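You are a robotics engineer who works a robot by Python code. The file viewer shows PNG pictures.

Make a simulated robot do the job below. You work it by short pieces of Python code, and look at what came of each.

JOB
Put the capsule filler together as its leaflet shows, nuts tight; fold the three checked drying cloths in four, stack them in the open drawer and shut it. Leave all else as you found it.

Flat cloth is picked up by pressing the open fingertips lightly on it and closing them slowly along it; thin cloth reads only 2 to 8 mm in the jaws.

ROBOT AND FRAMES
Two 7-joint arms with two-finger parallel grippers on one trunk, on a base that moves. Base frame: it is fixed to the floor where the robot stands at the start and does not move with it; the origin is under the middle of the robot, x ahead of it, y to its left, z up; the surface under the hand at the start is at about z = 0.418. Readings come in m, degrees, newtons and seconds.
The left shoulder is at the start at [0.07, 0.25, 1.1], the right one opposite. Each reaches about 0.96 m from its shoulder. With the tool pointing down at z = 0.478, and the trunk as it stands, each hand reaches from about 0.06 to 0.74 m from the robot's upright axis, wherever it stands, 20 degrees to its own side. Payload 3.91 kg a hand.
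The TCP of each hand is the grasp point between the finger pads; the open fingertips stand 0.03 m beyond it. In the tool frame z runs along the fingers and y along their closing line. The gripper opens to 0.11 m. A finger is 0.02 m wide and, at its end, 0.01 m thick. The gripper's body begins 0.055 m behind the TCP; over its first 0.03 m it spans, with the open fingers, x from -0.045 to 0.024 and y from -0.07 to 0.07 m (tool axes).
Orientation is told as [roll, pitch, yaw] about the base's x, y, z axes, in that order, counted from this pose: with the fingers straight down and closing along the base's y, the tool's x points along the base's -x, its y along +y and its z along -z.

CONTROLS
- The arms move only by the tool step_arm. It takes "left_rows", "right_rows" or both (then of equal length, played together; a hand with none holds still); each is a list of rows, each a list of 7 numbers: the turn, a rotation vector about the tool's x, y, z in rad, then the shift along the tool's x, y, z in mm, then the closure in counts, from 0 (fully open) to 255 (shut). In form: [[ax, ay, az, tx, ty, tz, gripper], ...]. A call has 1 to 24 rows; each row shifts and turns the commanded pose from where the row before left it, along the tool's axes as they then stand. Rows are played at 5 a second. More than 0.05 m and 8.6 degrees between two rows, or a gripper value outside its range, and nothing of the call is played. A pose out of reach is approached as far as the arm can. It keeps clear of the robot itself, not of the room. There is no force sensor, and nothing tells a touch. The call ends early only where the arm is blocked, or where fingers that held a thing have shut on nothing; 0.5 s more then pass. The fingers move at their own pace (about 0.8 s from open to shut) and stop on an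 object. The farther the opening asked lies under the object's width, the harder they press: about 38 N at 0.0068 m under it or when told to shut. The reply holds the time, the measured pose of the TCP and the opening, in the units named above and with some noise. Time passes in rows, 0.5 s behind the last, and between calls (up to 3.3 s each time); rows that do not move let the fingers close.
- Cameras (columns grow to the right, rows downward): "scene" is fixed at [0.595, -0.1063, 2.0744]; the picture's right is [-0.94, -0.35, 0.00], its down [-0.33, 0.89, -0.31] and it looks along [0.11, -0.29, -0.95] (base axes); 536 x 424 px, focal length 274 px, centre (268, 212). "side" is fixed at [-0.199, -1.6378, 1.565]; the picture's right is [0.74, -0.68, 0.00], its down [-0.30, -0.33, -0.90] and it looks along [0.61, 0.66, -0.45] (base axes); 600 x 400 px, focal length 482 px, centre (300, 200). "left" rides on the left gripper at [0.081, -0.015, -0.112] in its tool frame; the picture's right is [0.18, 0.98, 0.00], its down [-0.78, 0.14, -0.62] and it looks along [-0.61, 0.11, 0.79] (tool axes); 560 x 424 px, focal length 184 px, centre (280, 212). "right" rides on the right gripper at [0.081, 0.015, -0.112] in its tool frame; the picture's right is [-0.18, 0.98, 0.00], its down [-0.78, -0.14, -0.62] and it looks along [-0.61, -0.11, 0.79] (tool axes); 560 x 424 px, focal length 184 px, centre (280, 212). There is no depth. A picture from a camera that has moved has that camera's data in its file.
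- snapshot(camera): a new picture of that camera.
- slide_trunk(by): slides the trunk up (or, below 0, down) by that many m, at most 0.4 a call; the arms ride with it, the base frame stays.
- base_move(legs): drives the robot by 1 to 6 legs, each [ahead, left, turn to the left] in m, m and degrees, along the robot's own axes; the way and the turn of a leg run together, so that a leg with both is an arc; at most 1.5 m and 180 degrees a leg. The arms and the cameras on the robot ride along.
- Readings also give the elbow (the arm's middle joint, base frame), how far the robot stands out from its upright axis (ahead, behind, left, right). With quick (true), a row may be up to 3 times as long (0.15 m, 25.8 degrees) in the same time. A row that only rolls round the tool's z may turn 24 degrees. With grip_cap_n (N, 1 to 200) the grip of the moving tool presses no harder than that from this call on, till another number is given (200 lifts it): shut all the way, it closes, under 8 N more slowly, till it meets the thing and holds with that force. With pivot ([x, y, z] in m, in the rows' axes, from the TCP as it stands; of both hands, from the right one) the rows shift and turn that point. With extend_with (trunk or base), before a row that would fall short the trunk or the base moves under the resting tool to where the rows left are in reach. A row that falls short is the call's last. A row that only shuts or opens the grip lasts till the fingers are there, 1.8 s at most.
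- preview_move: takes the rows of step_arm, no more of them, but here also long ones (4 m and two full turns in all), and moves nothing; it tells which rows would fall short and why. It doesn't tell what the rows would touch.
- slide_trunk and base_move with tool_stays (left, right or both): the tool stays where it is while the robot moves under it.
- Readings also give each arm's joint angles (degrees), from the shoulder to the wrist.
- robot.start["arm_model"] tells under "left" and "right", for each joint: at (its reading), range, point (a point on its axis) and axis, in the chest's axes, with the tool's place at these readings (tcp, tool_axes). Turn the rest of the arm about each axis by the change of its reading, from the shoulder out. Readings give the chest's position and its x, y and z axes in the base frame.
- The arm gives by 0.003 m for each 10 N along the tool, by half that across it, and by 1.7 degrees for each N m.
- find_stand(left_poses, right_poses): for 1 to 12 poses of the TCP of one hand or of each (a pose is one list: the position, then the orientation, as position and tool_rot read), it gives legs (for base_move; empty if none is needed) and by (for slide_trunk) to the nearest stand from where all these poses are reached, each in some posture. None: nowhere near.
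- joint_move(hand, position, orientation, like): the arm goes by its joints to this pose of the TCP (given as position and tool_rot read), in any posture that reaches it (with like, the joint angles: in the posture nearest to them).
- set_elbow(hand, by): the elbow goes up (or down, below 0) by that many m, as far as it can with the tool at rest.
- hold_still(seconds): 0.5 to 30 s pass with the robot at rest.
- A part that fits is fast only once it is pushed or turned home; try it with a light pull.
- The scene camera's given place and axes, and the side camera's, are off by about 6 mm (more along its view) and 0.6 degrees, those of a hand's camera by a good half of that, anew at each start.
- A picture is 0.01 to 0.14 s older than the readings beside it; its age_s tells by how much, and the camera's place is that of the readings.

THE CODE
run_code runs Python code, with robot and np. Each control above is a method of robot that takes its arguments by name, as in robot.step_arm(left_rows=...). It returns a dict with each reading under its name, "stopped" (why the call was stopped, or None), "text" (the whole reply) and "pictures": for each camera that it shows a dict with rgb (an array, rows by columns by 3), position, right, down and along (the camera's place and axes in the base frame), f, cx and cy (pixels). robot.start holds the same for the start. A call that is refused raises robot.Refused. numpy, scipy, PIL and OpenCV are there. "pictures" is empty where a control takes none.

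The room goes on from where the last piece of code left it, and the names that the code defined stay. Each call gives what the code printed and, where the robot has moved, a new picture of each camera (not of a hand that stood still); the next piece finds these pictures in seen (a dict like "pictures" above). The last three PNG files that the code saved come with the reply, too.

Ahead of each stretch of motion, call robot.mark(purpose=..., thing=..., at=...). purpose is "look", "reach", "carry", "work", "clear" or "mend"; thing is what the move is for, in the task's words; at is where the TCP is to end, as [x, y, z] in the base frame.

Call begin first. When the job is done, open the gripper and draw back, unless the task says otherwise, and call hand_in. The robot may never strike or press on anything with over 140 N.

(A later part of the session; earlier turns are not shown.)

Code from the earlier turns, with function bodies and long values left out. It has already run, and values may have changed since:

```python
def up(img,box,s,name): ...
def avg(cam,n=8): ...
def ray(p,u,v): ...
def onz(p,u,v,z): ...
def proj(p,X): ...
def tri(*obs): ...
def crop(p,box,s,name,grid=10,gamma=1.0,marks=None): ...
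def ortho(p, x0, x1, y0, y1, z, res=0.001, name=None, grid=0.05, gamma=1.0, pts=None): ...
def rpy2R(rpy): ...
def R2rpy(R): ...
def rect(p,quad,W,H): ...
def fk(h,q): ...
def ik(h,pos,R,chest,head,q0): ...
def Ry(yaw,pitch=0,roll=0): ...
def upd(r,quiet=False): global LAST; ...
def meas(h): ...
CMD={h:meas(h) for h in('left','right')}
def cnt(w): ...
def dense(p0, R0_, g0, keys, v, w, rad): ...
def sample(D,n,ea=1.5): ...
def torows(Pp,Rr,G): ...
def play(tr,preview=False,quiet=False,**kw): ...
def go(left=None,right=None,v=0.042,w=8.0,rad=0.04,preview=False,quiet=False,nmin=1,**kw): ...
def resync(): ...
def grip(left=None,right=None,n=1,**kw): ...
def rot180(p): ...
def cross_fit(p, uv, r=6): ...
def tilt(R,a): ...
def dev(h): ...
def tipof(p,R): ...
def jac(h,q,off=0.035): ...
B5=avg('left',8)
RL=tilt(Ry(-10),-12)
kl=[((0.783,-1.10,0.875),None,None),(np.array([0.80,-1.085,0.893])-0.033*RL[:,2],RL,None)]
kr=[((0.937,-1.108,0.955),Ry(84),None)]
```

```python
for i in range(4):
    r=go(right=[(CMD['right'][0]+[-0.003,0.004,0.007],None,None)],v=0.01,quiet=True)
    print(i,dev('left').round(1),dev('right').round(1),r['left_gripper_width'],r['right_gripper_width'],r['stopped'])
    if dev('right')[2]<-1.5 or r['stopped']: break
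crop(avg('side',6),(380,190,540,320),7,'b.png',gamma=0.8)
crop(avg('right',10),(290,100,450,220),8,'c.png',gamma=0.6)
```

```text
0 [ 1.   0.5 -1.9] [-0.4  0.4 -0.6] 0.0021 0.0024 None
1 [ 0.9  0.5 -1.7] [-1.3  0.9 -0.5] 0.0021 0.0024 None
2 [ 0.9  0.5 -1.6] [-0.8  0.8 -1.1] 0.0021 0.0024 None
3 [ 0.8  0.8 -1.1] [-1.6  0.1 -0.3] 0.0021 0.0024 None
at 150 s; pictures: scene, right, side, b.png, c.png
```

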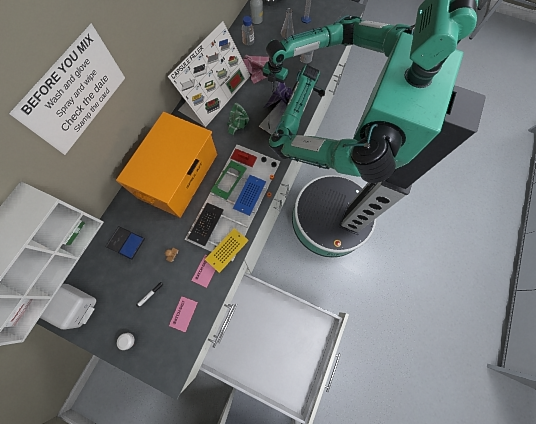

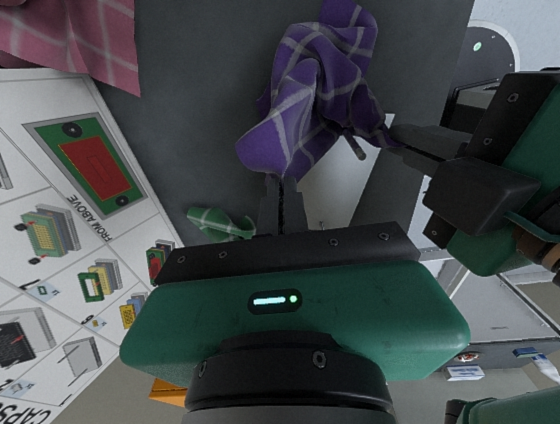

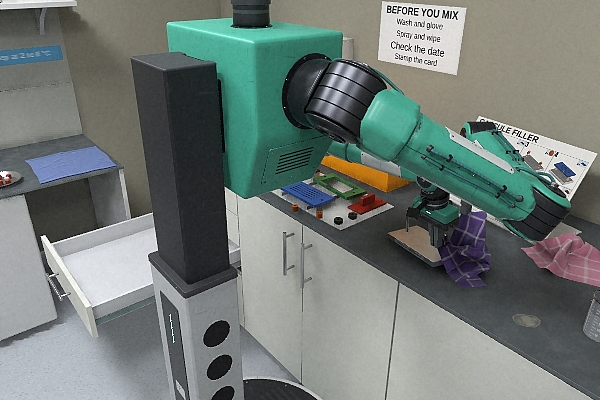

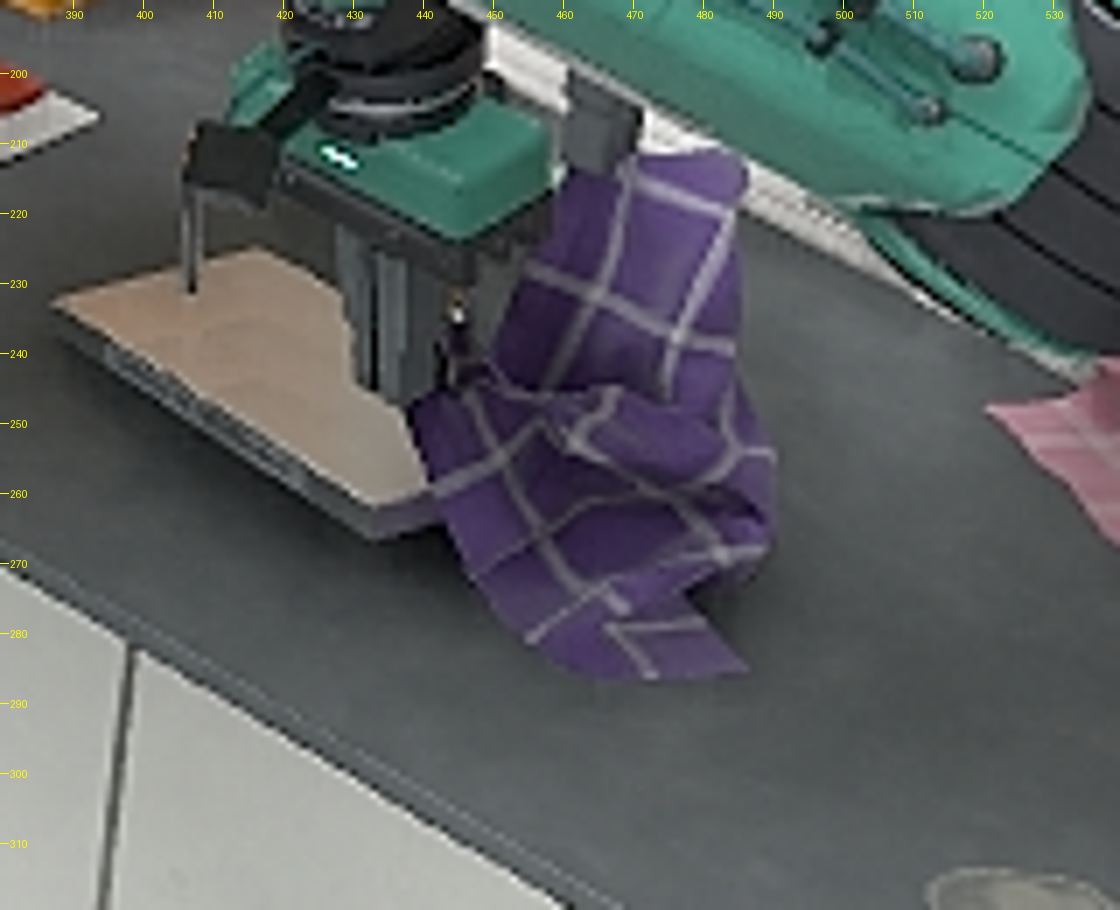

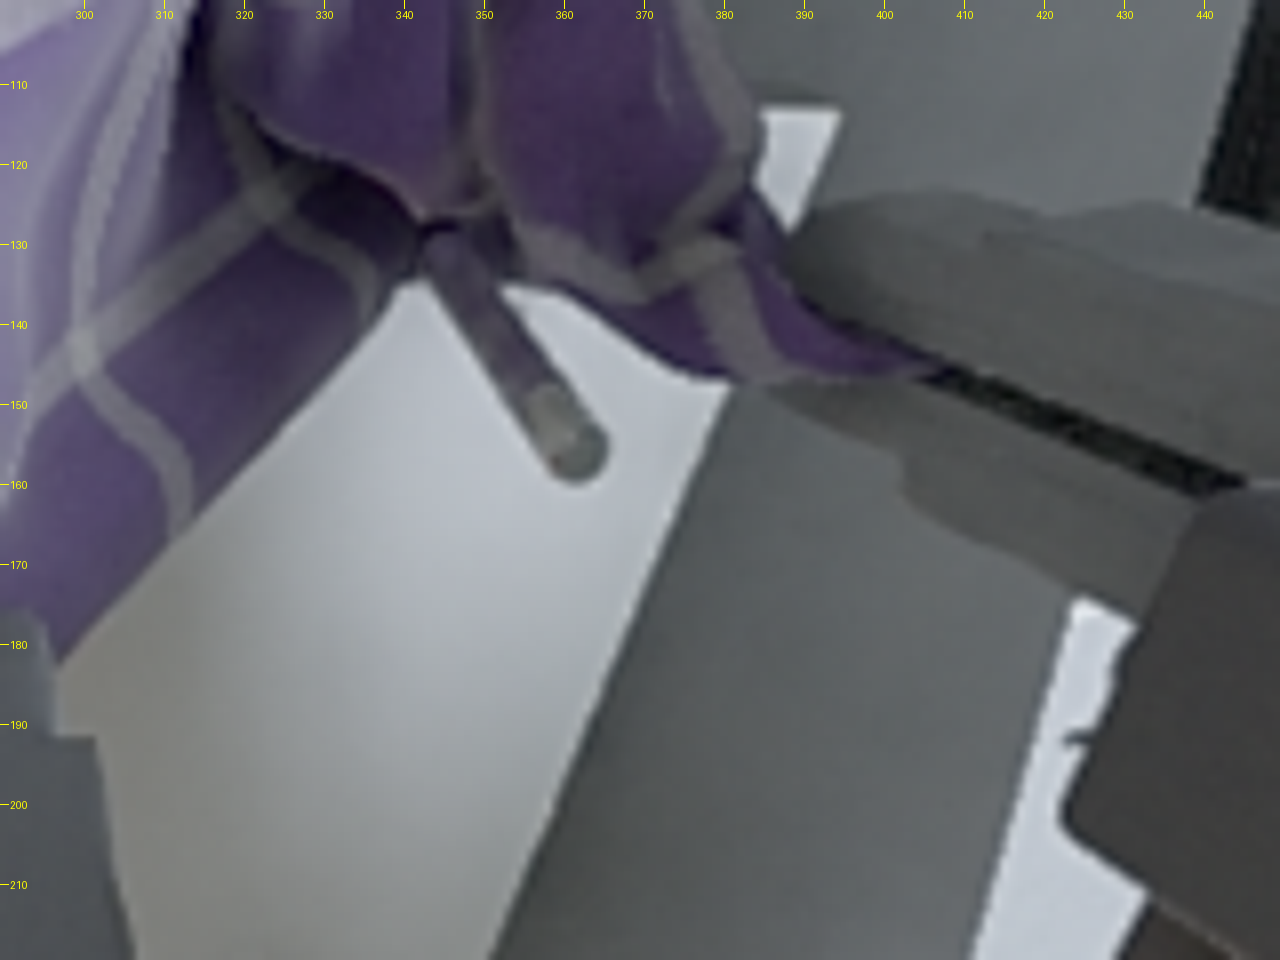

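```python
robot.mark(purpose='mend',thing='purple drying cloth caught on the post',at=[0.85,-1.11,0.975])
r=go(left=[(CMD['left'][0]+[0.022,-0.003,-0.008],None,None)],right=[(CMD['right'][0]+[0.004,-0.01,-0.022],None,None)],v=0.01)
r=grip(left=cnt(0.05),right=cnt(0.06),n=1)
kl=[((0.80,-1.07,0.955),None,None),((0.865,-0.96,0.96),tilt(Ry(-102),-18),None)]
kr=[((0.925,-1.11,0.985),None,None),((0.852,-1.125,0.975),Ry(78),cnt(0.09))]
go(right=kr,left=kl,v=0.03,preview=True)
r=go(right=kr,left=kl,v=0.03,rad=0.02)
A11=avg('right',8); B6=avg('left',8)
crop(A11,(180,80,400,250),5,'a.png',gamma=0.6)
crop(avg('side',6),(380,190,540,320),7,'b.png',gamma=0.8)
crop(B6,(190,90,390,250),6,'c.png',gamma=0.6)
```

```text
t 151.6 stopped None
  left [0.8156, -1.0861, 0.9151] [-0.2, -11.5, -10.0] 0.0021 [53.3, -9.6, -86.0, 75.1, 41.0, -87.1, 77.6]
  right [0.9279, -1.1011, 0.961] [-0.2, 0.2, 84.1] 0.0024 [52.0, 37.5, -64.5, 93.1, 60.2, -91.5, -39.6]
  err left [ 0.4  0.7 -2.2] [-0.11  0.53 -0.04] rows 4
  err right [-1.1  0.9  0. ] [-0.22 -0.18  0.1 ] rows 4
t 152.4 stopped None
  left [0.8155, -1.0864, 0.9163] [0.1, -11.8, -10.0] 0.0501 [53.4, -9.8, -86.1, 75.0, 40.8, -87.4, 77.7]
  right [0.9283, -1.1013, 0.961] [-0.1, 0.1, 84.1] 0.06 [52.0, 37.4, -64.4, 92.9, 60.4, -91.5, -39.8]
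15 rows: every row is in reach
t 155.8 stopped None
  left [0.8655, -0.9589, 0.9589] [-0.3, -18.2, -102.0] 0.0501 [65.4, 15.0, -89.3, 90.2, 73.5, -67.7, -23.8]
  right [0.8512, -1.1245, 0.9746] [0.0, 0.0, 78.0] 0.0891 [46.6, 46.9, -62.0, 108.3, 61.2, -92.9, -28.5]
  err left [ 0.5  1.1 -1.1] [-0.14  0.32 -0.09] rows 15
  err right [-0.8  0.5 -0.4] [0. 0. 0.] rows 15
at 156 s; pictures: scene, right, left, side, a.png, b.png, c.png
```

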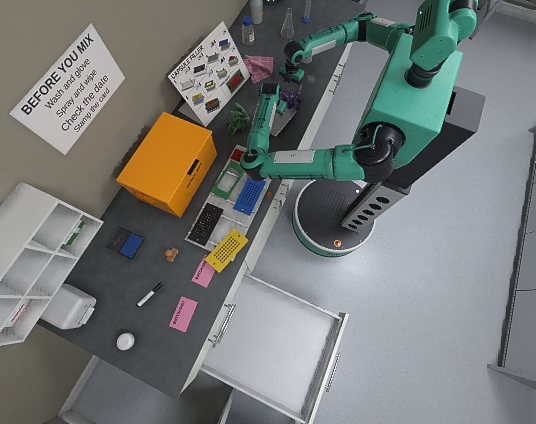

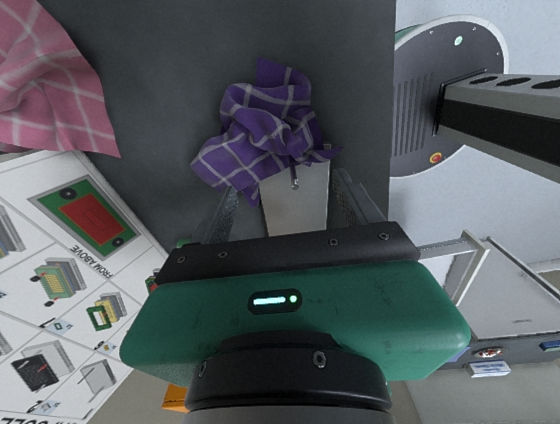

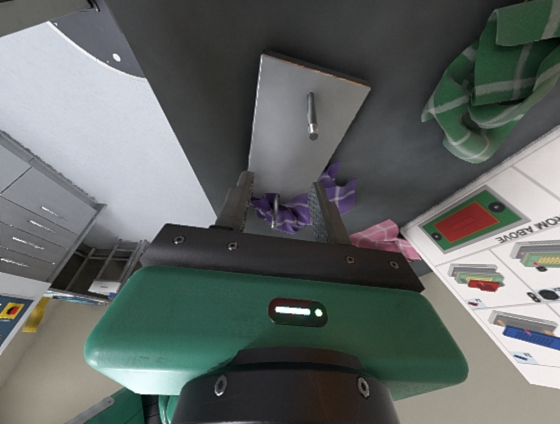

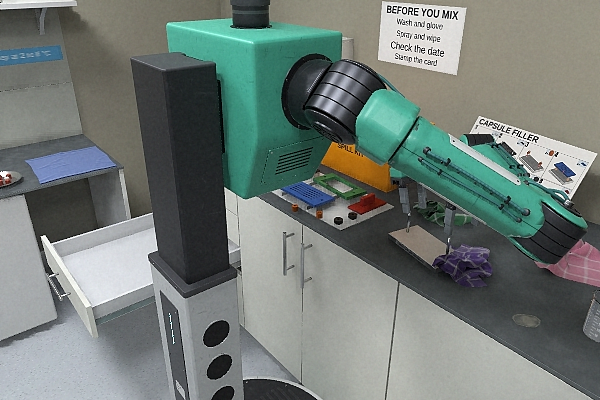

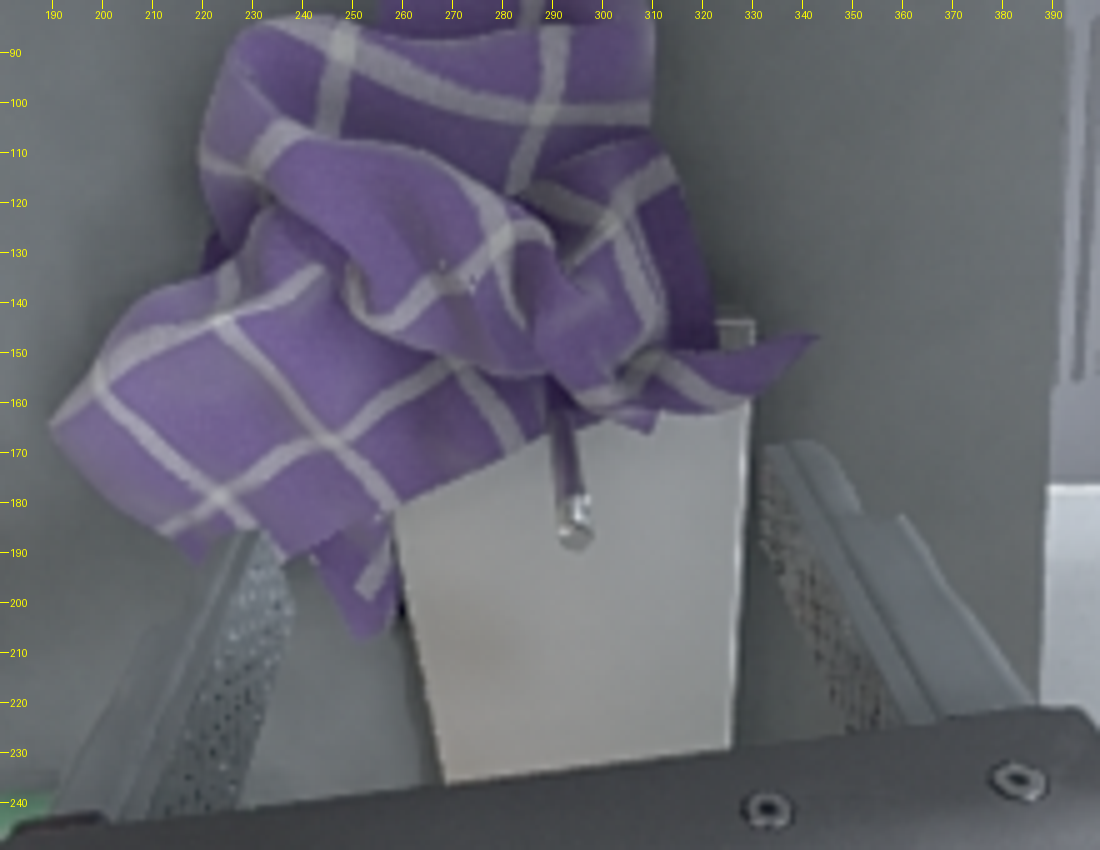

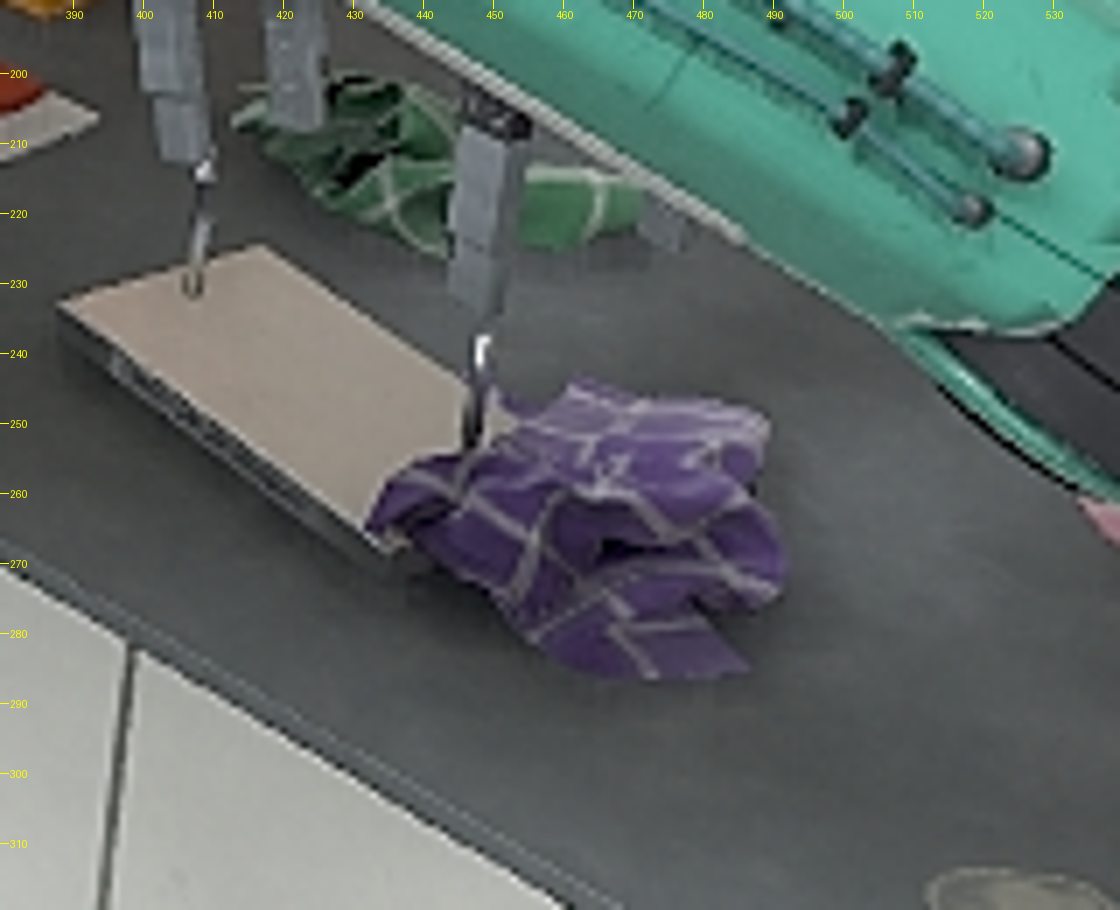

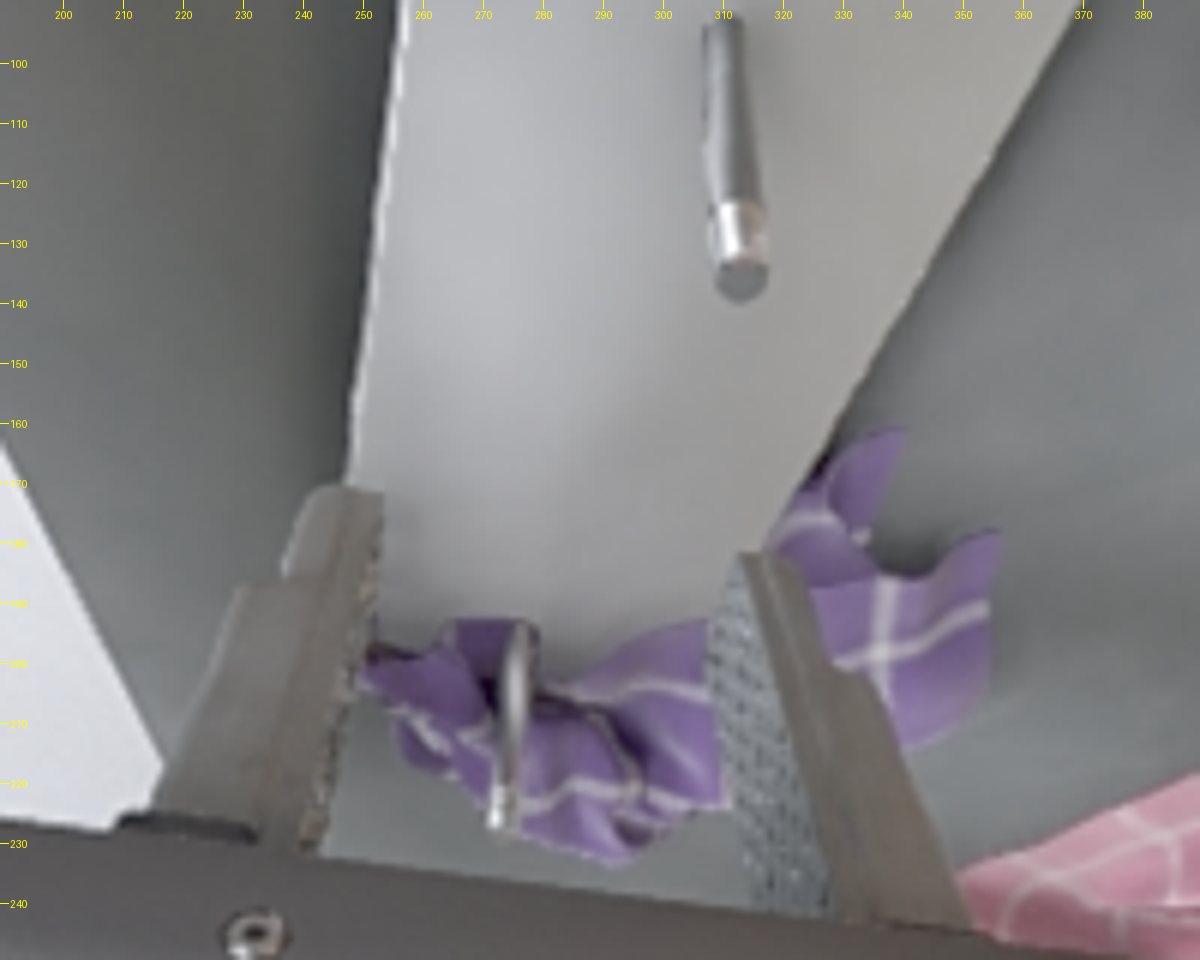

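```python
D11=avg('side',8)
print('R top',onz(A11,294.5,186,0.9025),'foot',onz(A11,292.3,163,0.833),tri((A11,294.5,186),(D11,448.7,238)))
print('L p1 top',onz(B6,313,136,0.9035),'foot',onz(B6,310,95.5,0.833),'p2 foot',onz(B6,276.5,195.5,0.833),'top',onz(B6,273.3,226.5,0.9035))
print('A',onz(B6,265,193,0.835),'B',onz(B6,279.5,194,0.835))
crop(avg('left',30),(255,180,300,235),20,'a.png',gamma=0.6,grid=5)
```

```text
R top [ 0.8443 -1.0977  0.9025] foot [ 0.8437 -1.0955  0.833 ] (array([ 0.8446, -1.0936,  0.8985]), [0.0016, 0.0016])
L p1 top [ 0.8905 -0.9365  0.9035] foot [ 0.8901 -0.9366  0.833 ] p2 foot [ 0.8458 -1.1009  0.833 ] top [ 0.8467 -1.089   0.9035]
A [ 0.8262 -1.0922  0.835 ] B [ 0.8516 -1.0941  0.835 ]
at 156 s; pictures: a.png
```

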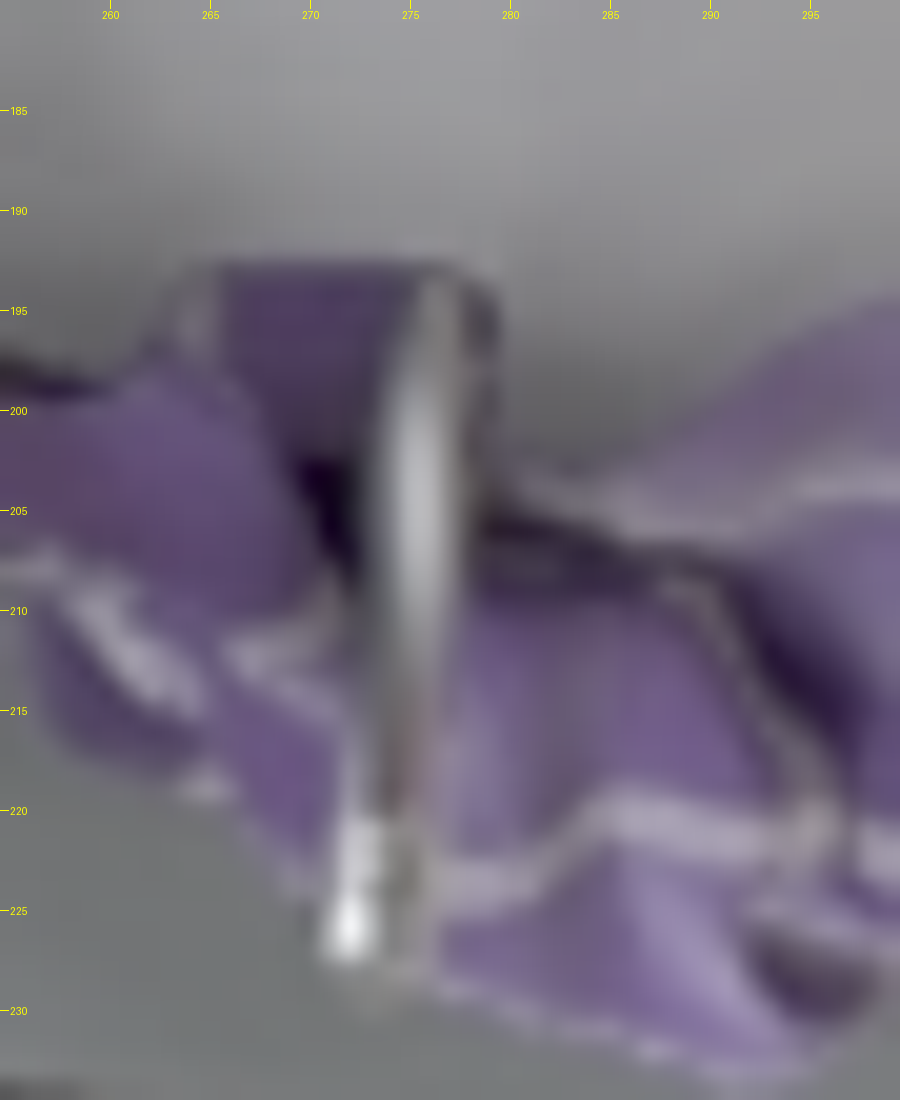

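```python
for k,a,b in[('tip',(343.5,146.5),(431.3,265.5)),('line-edge',(326,161),(436,257.5)),('cross',(310,152),(445,262))]:
    print(k,*tri((A11,*a),(D11,*b)))
print('tipL',tri((A11,343.5,146.5),(B6,249,200)))
crop(D11,(420,235,475,285),18,'a.png',gamma=0.7,grid=5)
crop(A11,(270,110,350,195),12,'b.png',gamma=0.6,grid=5)
```

```text
tip [ 0.7728 -1.0947  0.8444] [0.0014, 0.0014]
line-edge [ 0.7997 -1.0895  0.8552] [0.001, 0.001]
cross [ 0.8159 -1.1064  0.8434] [0.001, 0.001]
tipL (array([ 0.7859, -1.1   ,  0.8471]), [0.0121, 0.0121])
at 156 s; pictures: a.png, b.png
```

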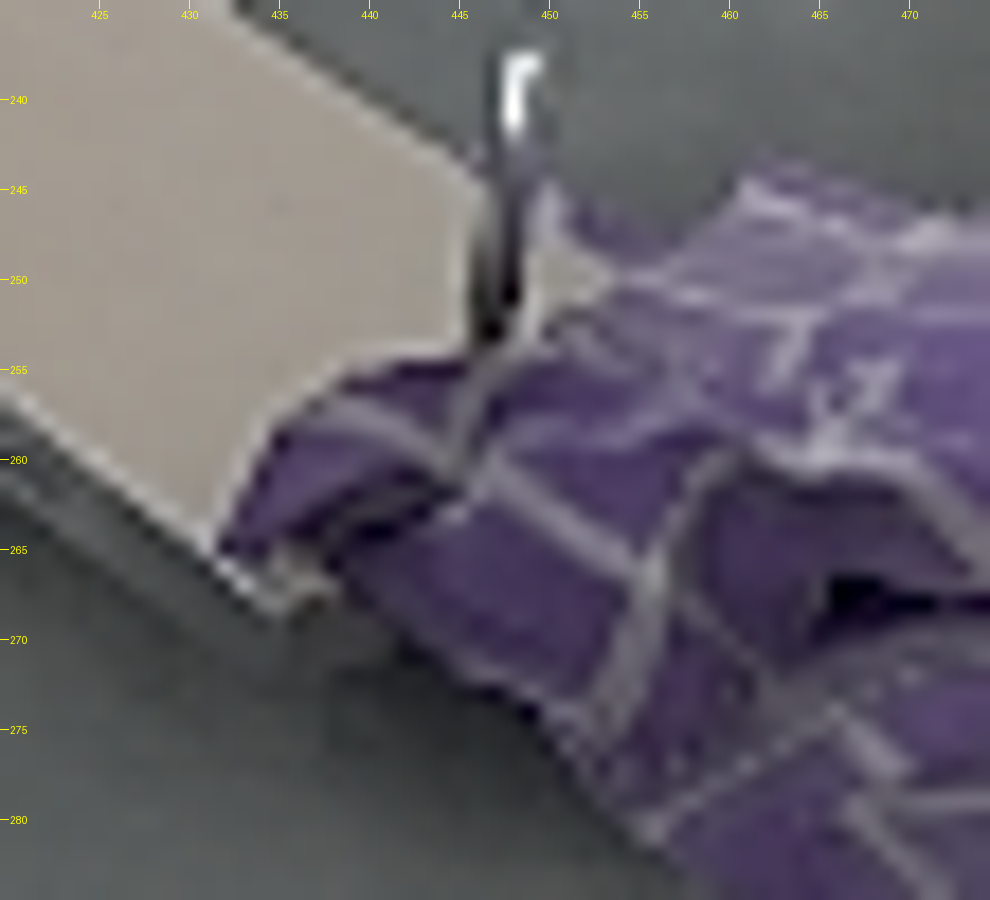

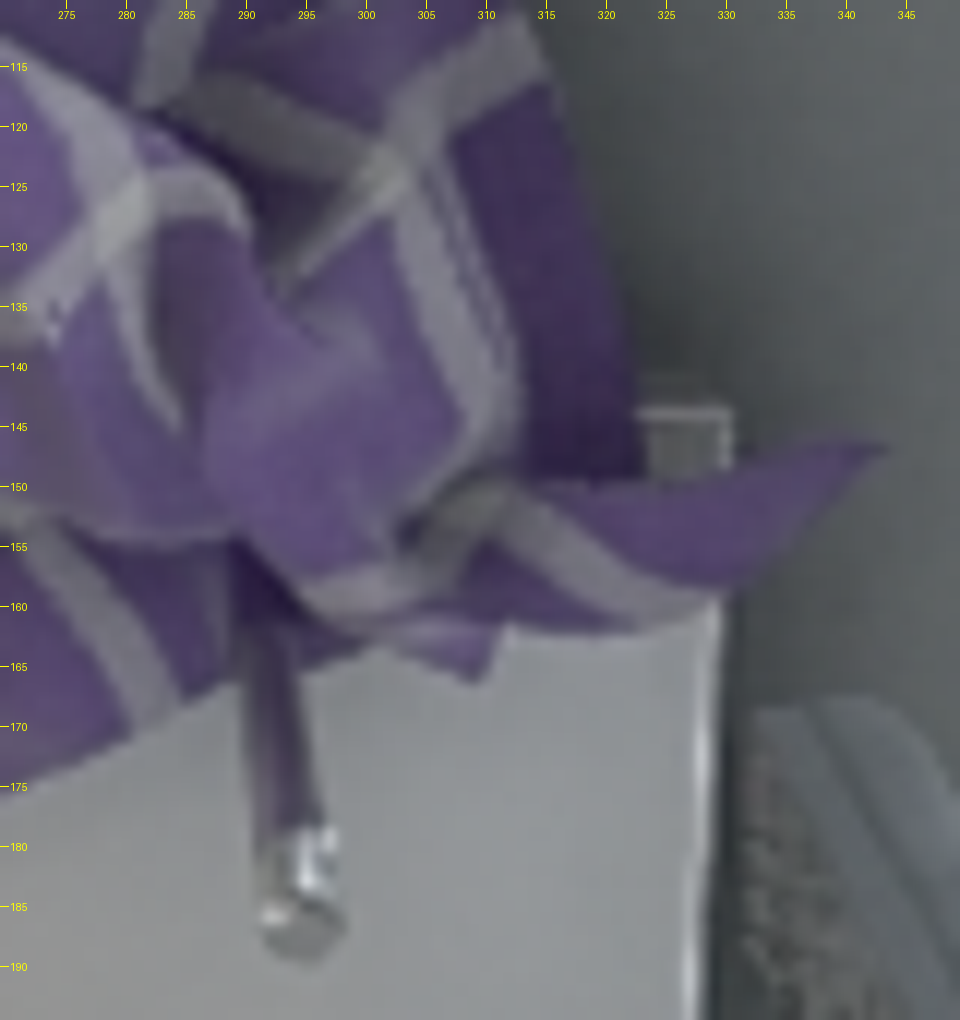

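```python
p2=np.array([0.8445,-1.0965,0.833]); p1=np.array([0.8903,-0.9365,0.833]); ax=(p1-p2)/np.linalg.norm(p1-p2)
RL=tilt(Ry(-106),-18); tipl=p2+0.105*ax; tl=tipl-0.035*RL[:,2]; tl[2]=0.8672
robot.mark(purpose='mend',thing='front corner of the purple drying cloth, with the base held down',at=[0.792,-1.099,0.873])
kl=[(tl+[0,0,0.03],RL,None),(tl-[0,0,0.007],None,None,0.01)]
kr=[((0.795,-1.102,0.94),Ry(-15),cnt(0.045)),((0.792,-1.099,0.873),None,cnt(0.042),0.02)]
go(right=kr,left=kl,v=0.03,preview=True)
r=go(right=kr,left=kl,v=0.03,rad=0.015)
crop(avg('right',6),(200,120,380,250),6,'a.png',gamma=0.6)
crop(avg('side',6),(380,190,540,320),7,'b.png',gamma=0.8)
```

```text
17 rows: every row is in reach
t 159.6 stopped None
  left [0.8766, -0.9849, 0.8681] [-0.2, -18.3, -106.0] 0.0501 [59.5, 8.0, -92.2, 74.2, 73.1, -61.2, -36.0]
  right [0.7902, -1.0983, 0.873] [-0.2, -0.2, -15.0] 0.0423 [26.0, 41.3, -53.5, 108.5, 44.5, -90.6, 62.5]
  err left [0.2 0.3 7.9] [-0.24  0.27 -0.06] rows 17
  err right [-1.8  0.7  0. ] [-0.24 -0.14 -0.  ] rows 17
at 160 s; pictures: scene, right, left, side, a.png, b.png
```

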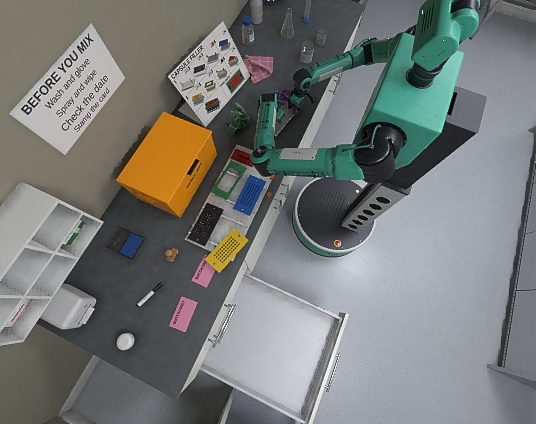

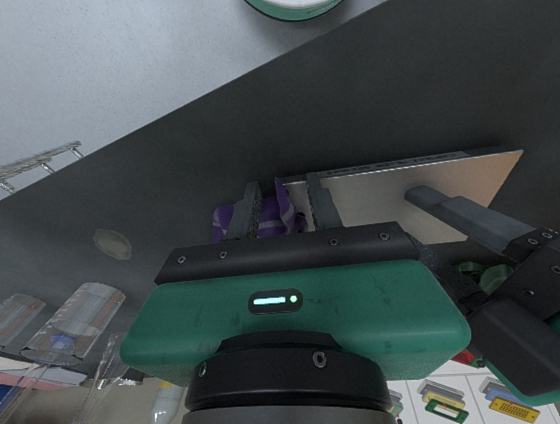

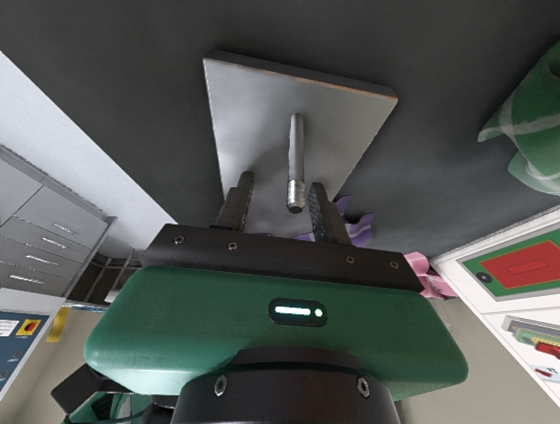

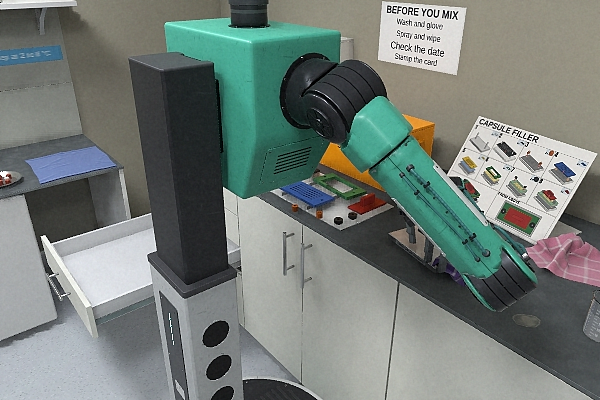

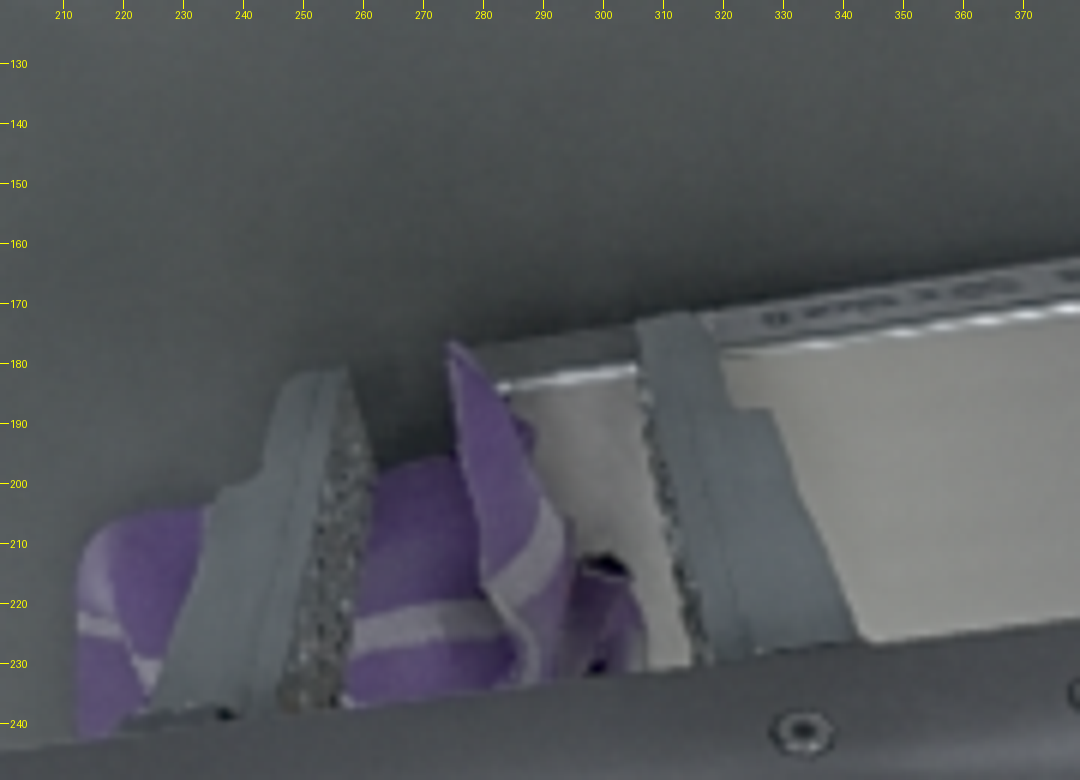

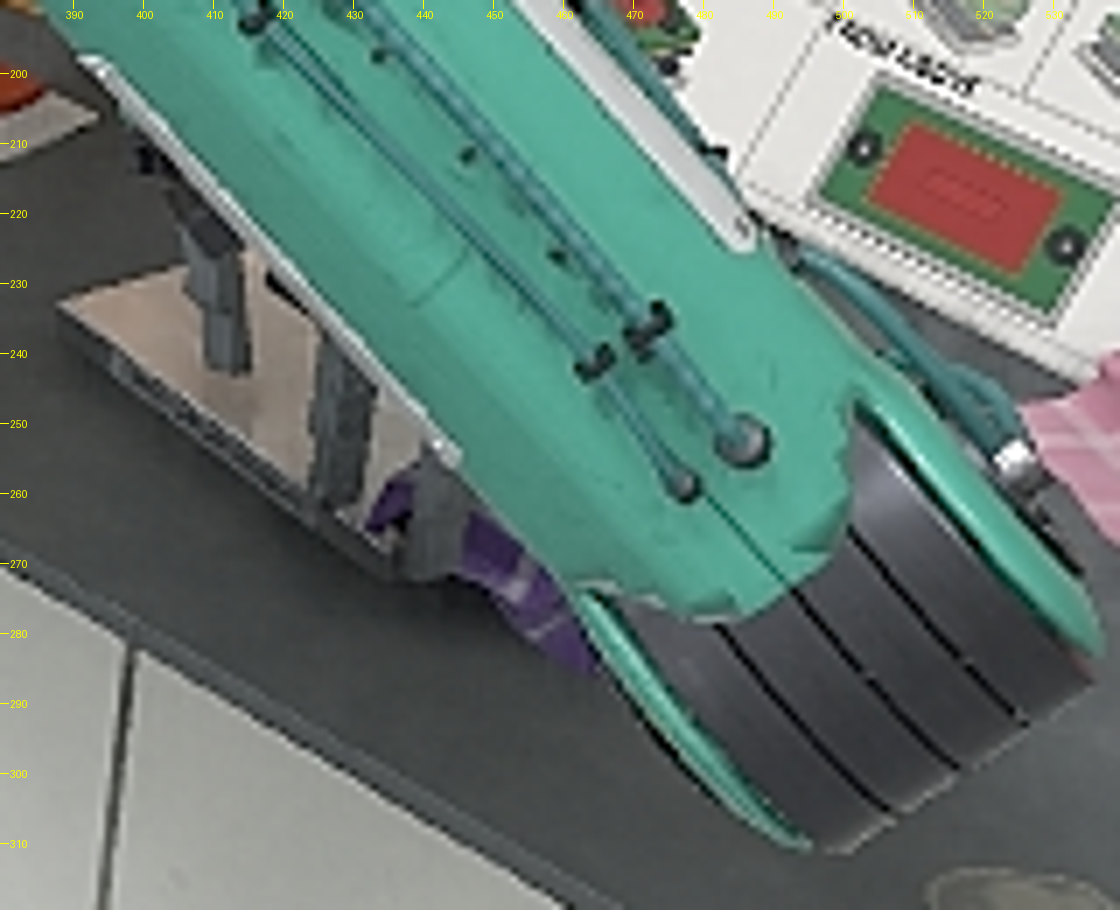

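```python
r=grip(right=255,n=2)
CMD['right']=(CMD['right'][0]+np.array([-0.0015,0.0005,0]),CMD['right'][1])
def around(az,rad_,h):
    return p2+np.array([rad_*np.cos(np.radians(az)),rad_*np.sin(np.radians(az)),h+0.035])
robot.mark(purpose='work',thing='purple drying cloth, wiggled up off the post',at=list(map(float,around(190,0.043,0.14))))
H=0.045
r=go(right=[(around(185,0.044,H),None,None)],v=0.015)
while H<0.085:
    H+=0.006; r=go(right=[(around(185,0.044,H),None,None)],v=0.015,quiet=True)
    print(round(H,3),dev('left').round(1),dev('right').round(1),r['right_gripper_width'],r['stopped'])
    if dev('right')[2]<-2.2 or r['stopped']: break
crop(avg('right',6),(200,120,380,250),6,'a.png',gamma=0.6)
crop(avg('side',6),(380,190,540,320),7,'b.png',gamma=0.8)
```

```text
t 161.1 stopped None
  left [0.8767, -0.9849, 0.8681] [-0.2, -18.3, -106.0] 0.0501 [59.5, 8.0, -92.2, 74.2, 73.1, -61.2, -35.9]
  right [0.7912, -1.099, 0.8728] [-0.1, -0.1, -15.0] 0.0024 [26.0, 41.3, -53.4, 108.3, 44.6, -90.6, 62.3]
t 162.4 stopped None
  left [0.8767, -0.9849, 0.8681] [-0.2, -18.3, -106.0] 0.0501 [59.5, 8.0, -92.2, 74.5, 73.0, -61.2, -35.7]
  right [0.8018, -1.1003, 0.9101] [-0.1, 0.2, -14.9] 0.0024 [28.7, 41.6, -51.5, 110.8, 47.8, -95.0, 62.8]
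  err right [ 1.1  0.  -2.9] [-0.05  0.22  0.1 ] rows 5
0.051 [0.3 0.3 7.9] [ 1.4  0.2 -4.9] 0.0024 None
at 163 s; pictures: scene, right, side, a.png, b.png
```

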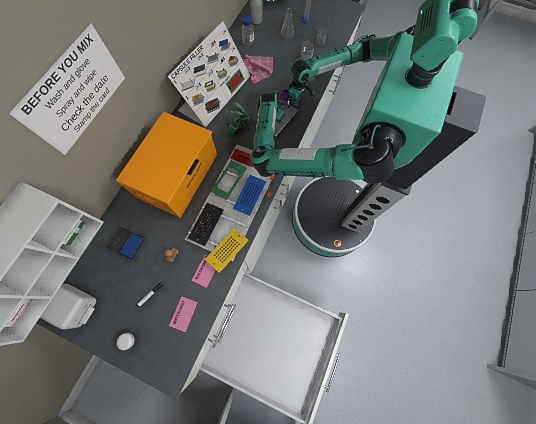

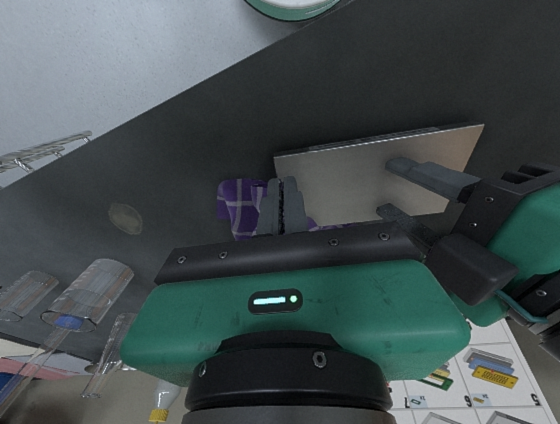

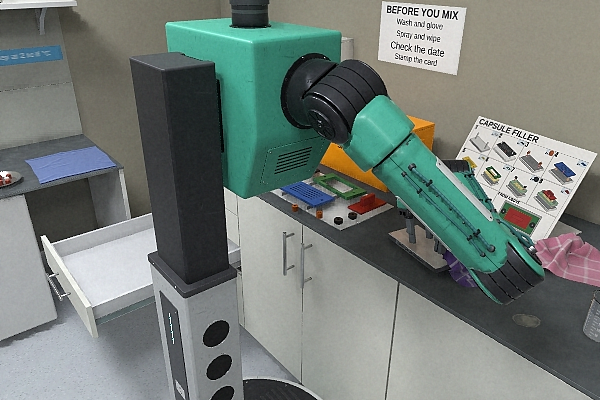

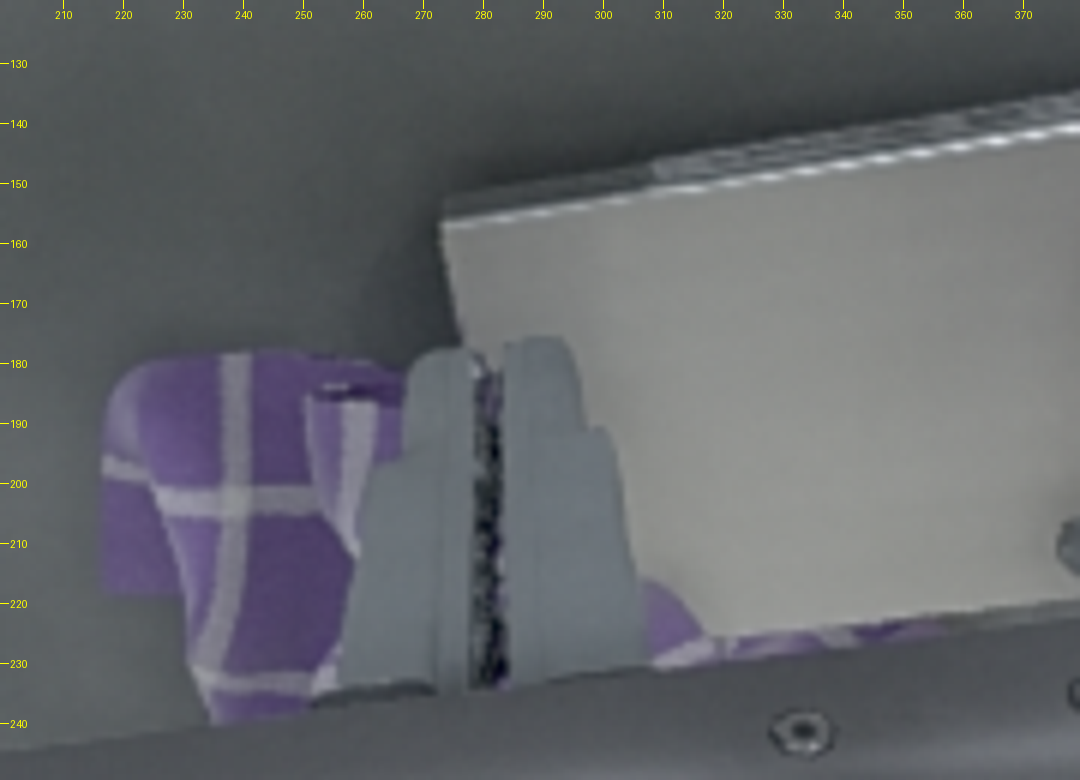

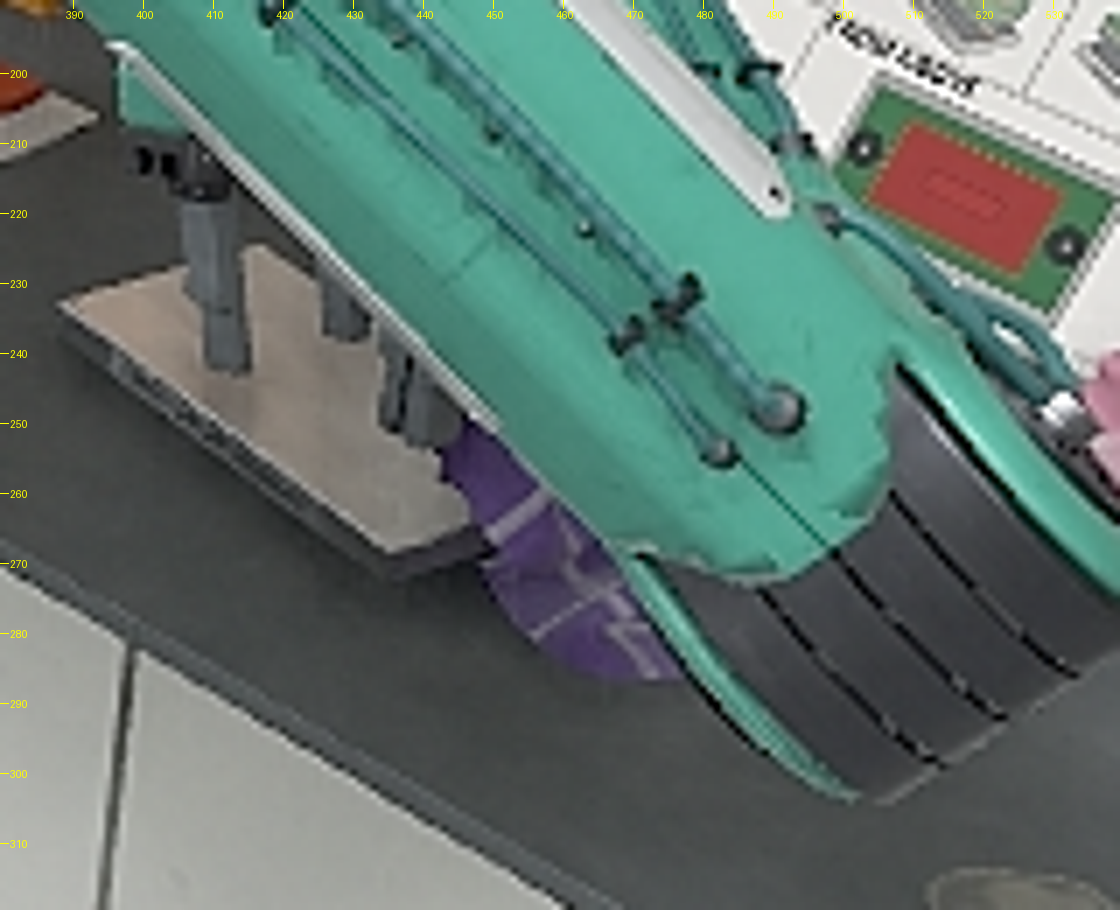

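```python
ex=-CMD['right'][1][:,0]*0.008
def ar(az,rad_,h): return around(az,rad_,h)-ex
def swing(a0,a1,rad_,h0,h1):
    n=6; return [(ar(a0+(a1-a0)*(i+1)/n,rad_,h0+(h1-h0)*(i+1)/n),None,None) for i in range(n)]
H=0.055; RAD=0.031
r=go(right=swing(185,285,RAD,0.052,H),v=0.012,rad=0.004)
crop(avg('right',8),(220,120,400,250),6,'a.png',gamma=0.6)
crop(avg('side',6),(380,190,540,320),7,'b.png',gamma=0.8)
```

```text
t 164.5 stopped None
  left [0.8782, -0.9858, 0.8688] [-0.2, -18.4, -105.6] 0.0501 [59.6, 8.0, -92.1, 74.4, 72.9, -61.1, -35.4]
  right [0.843, -1.1237, 0.9214] [-0.1, 0.8, -14.8] 0.0024 [32.6, 41.0, -49.8, 104.5, 50.9, -95.5, 57.4]
  err right [-1.8  0.7 -1.6] [0.11 0.8  0.2 ] rows 6
at 165 s; pictures: scene, right, side, a.png, b.png
```

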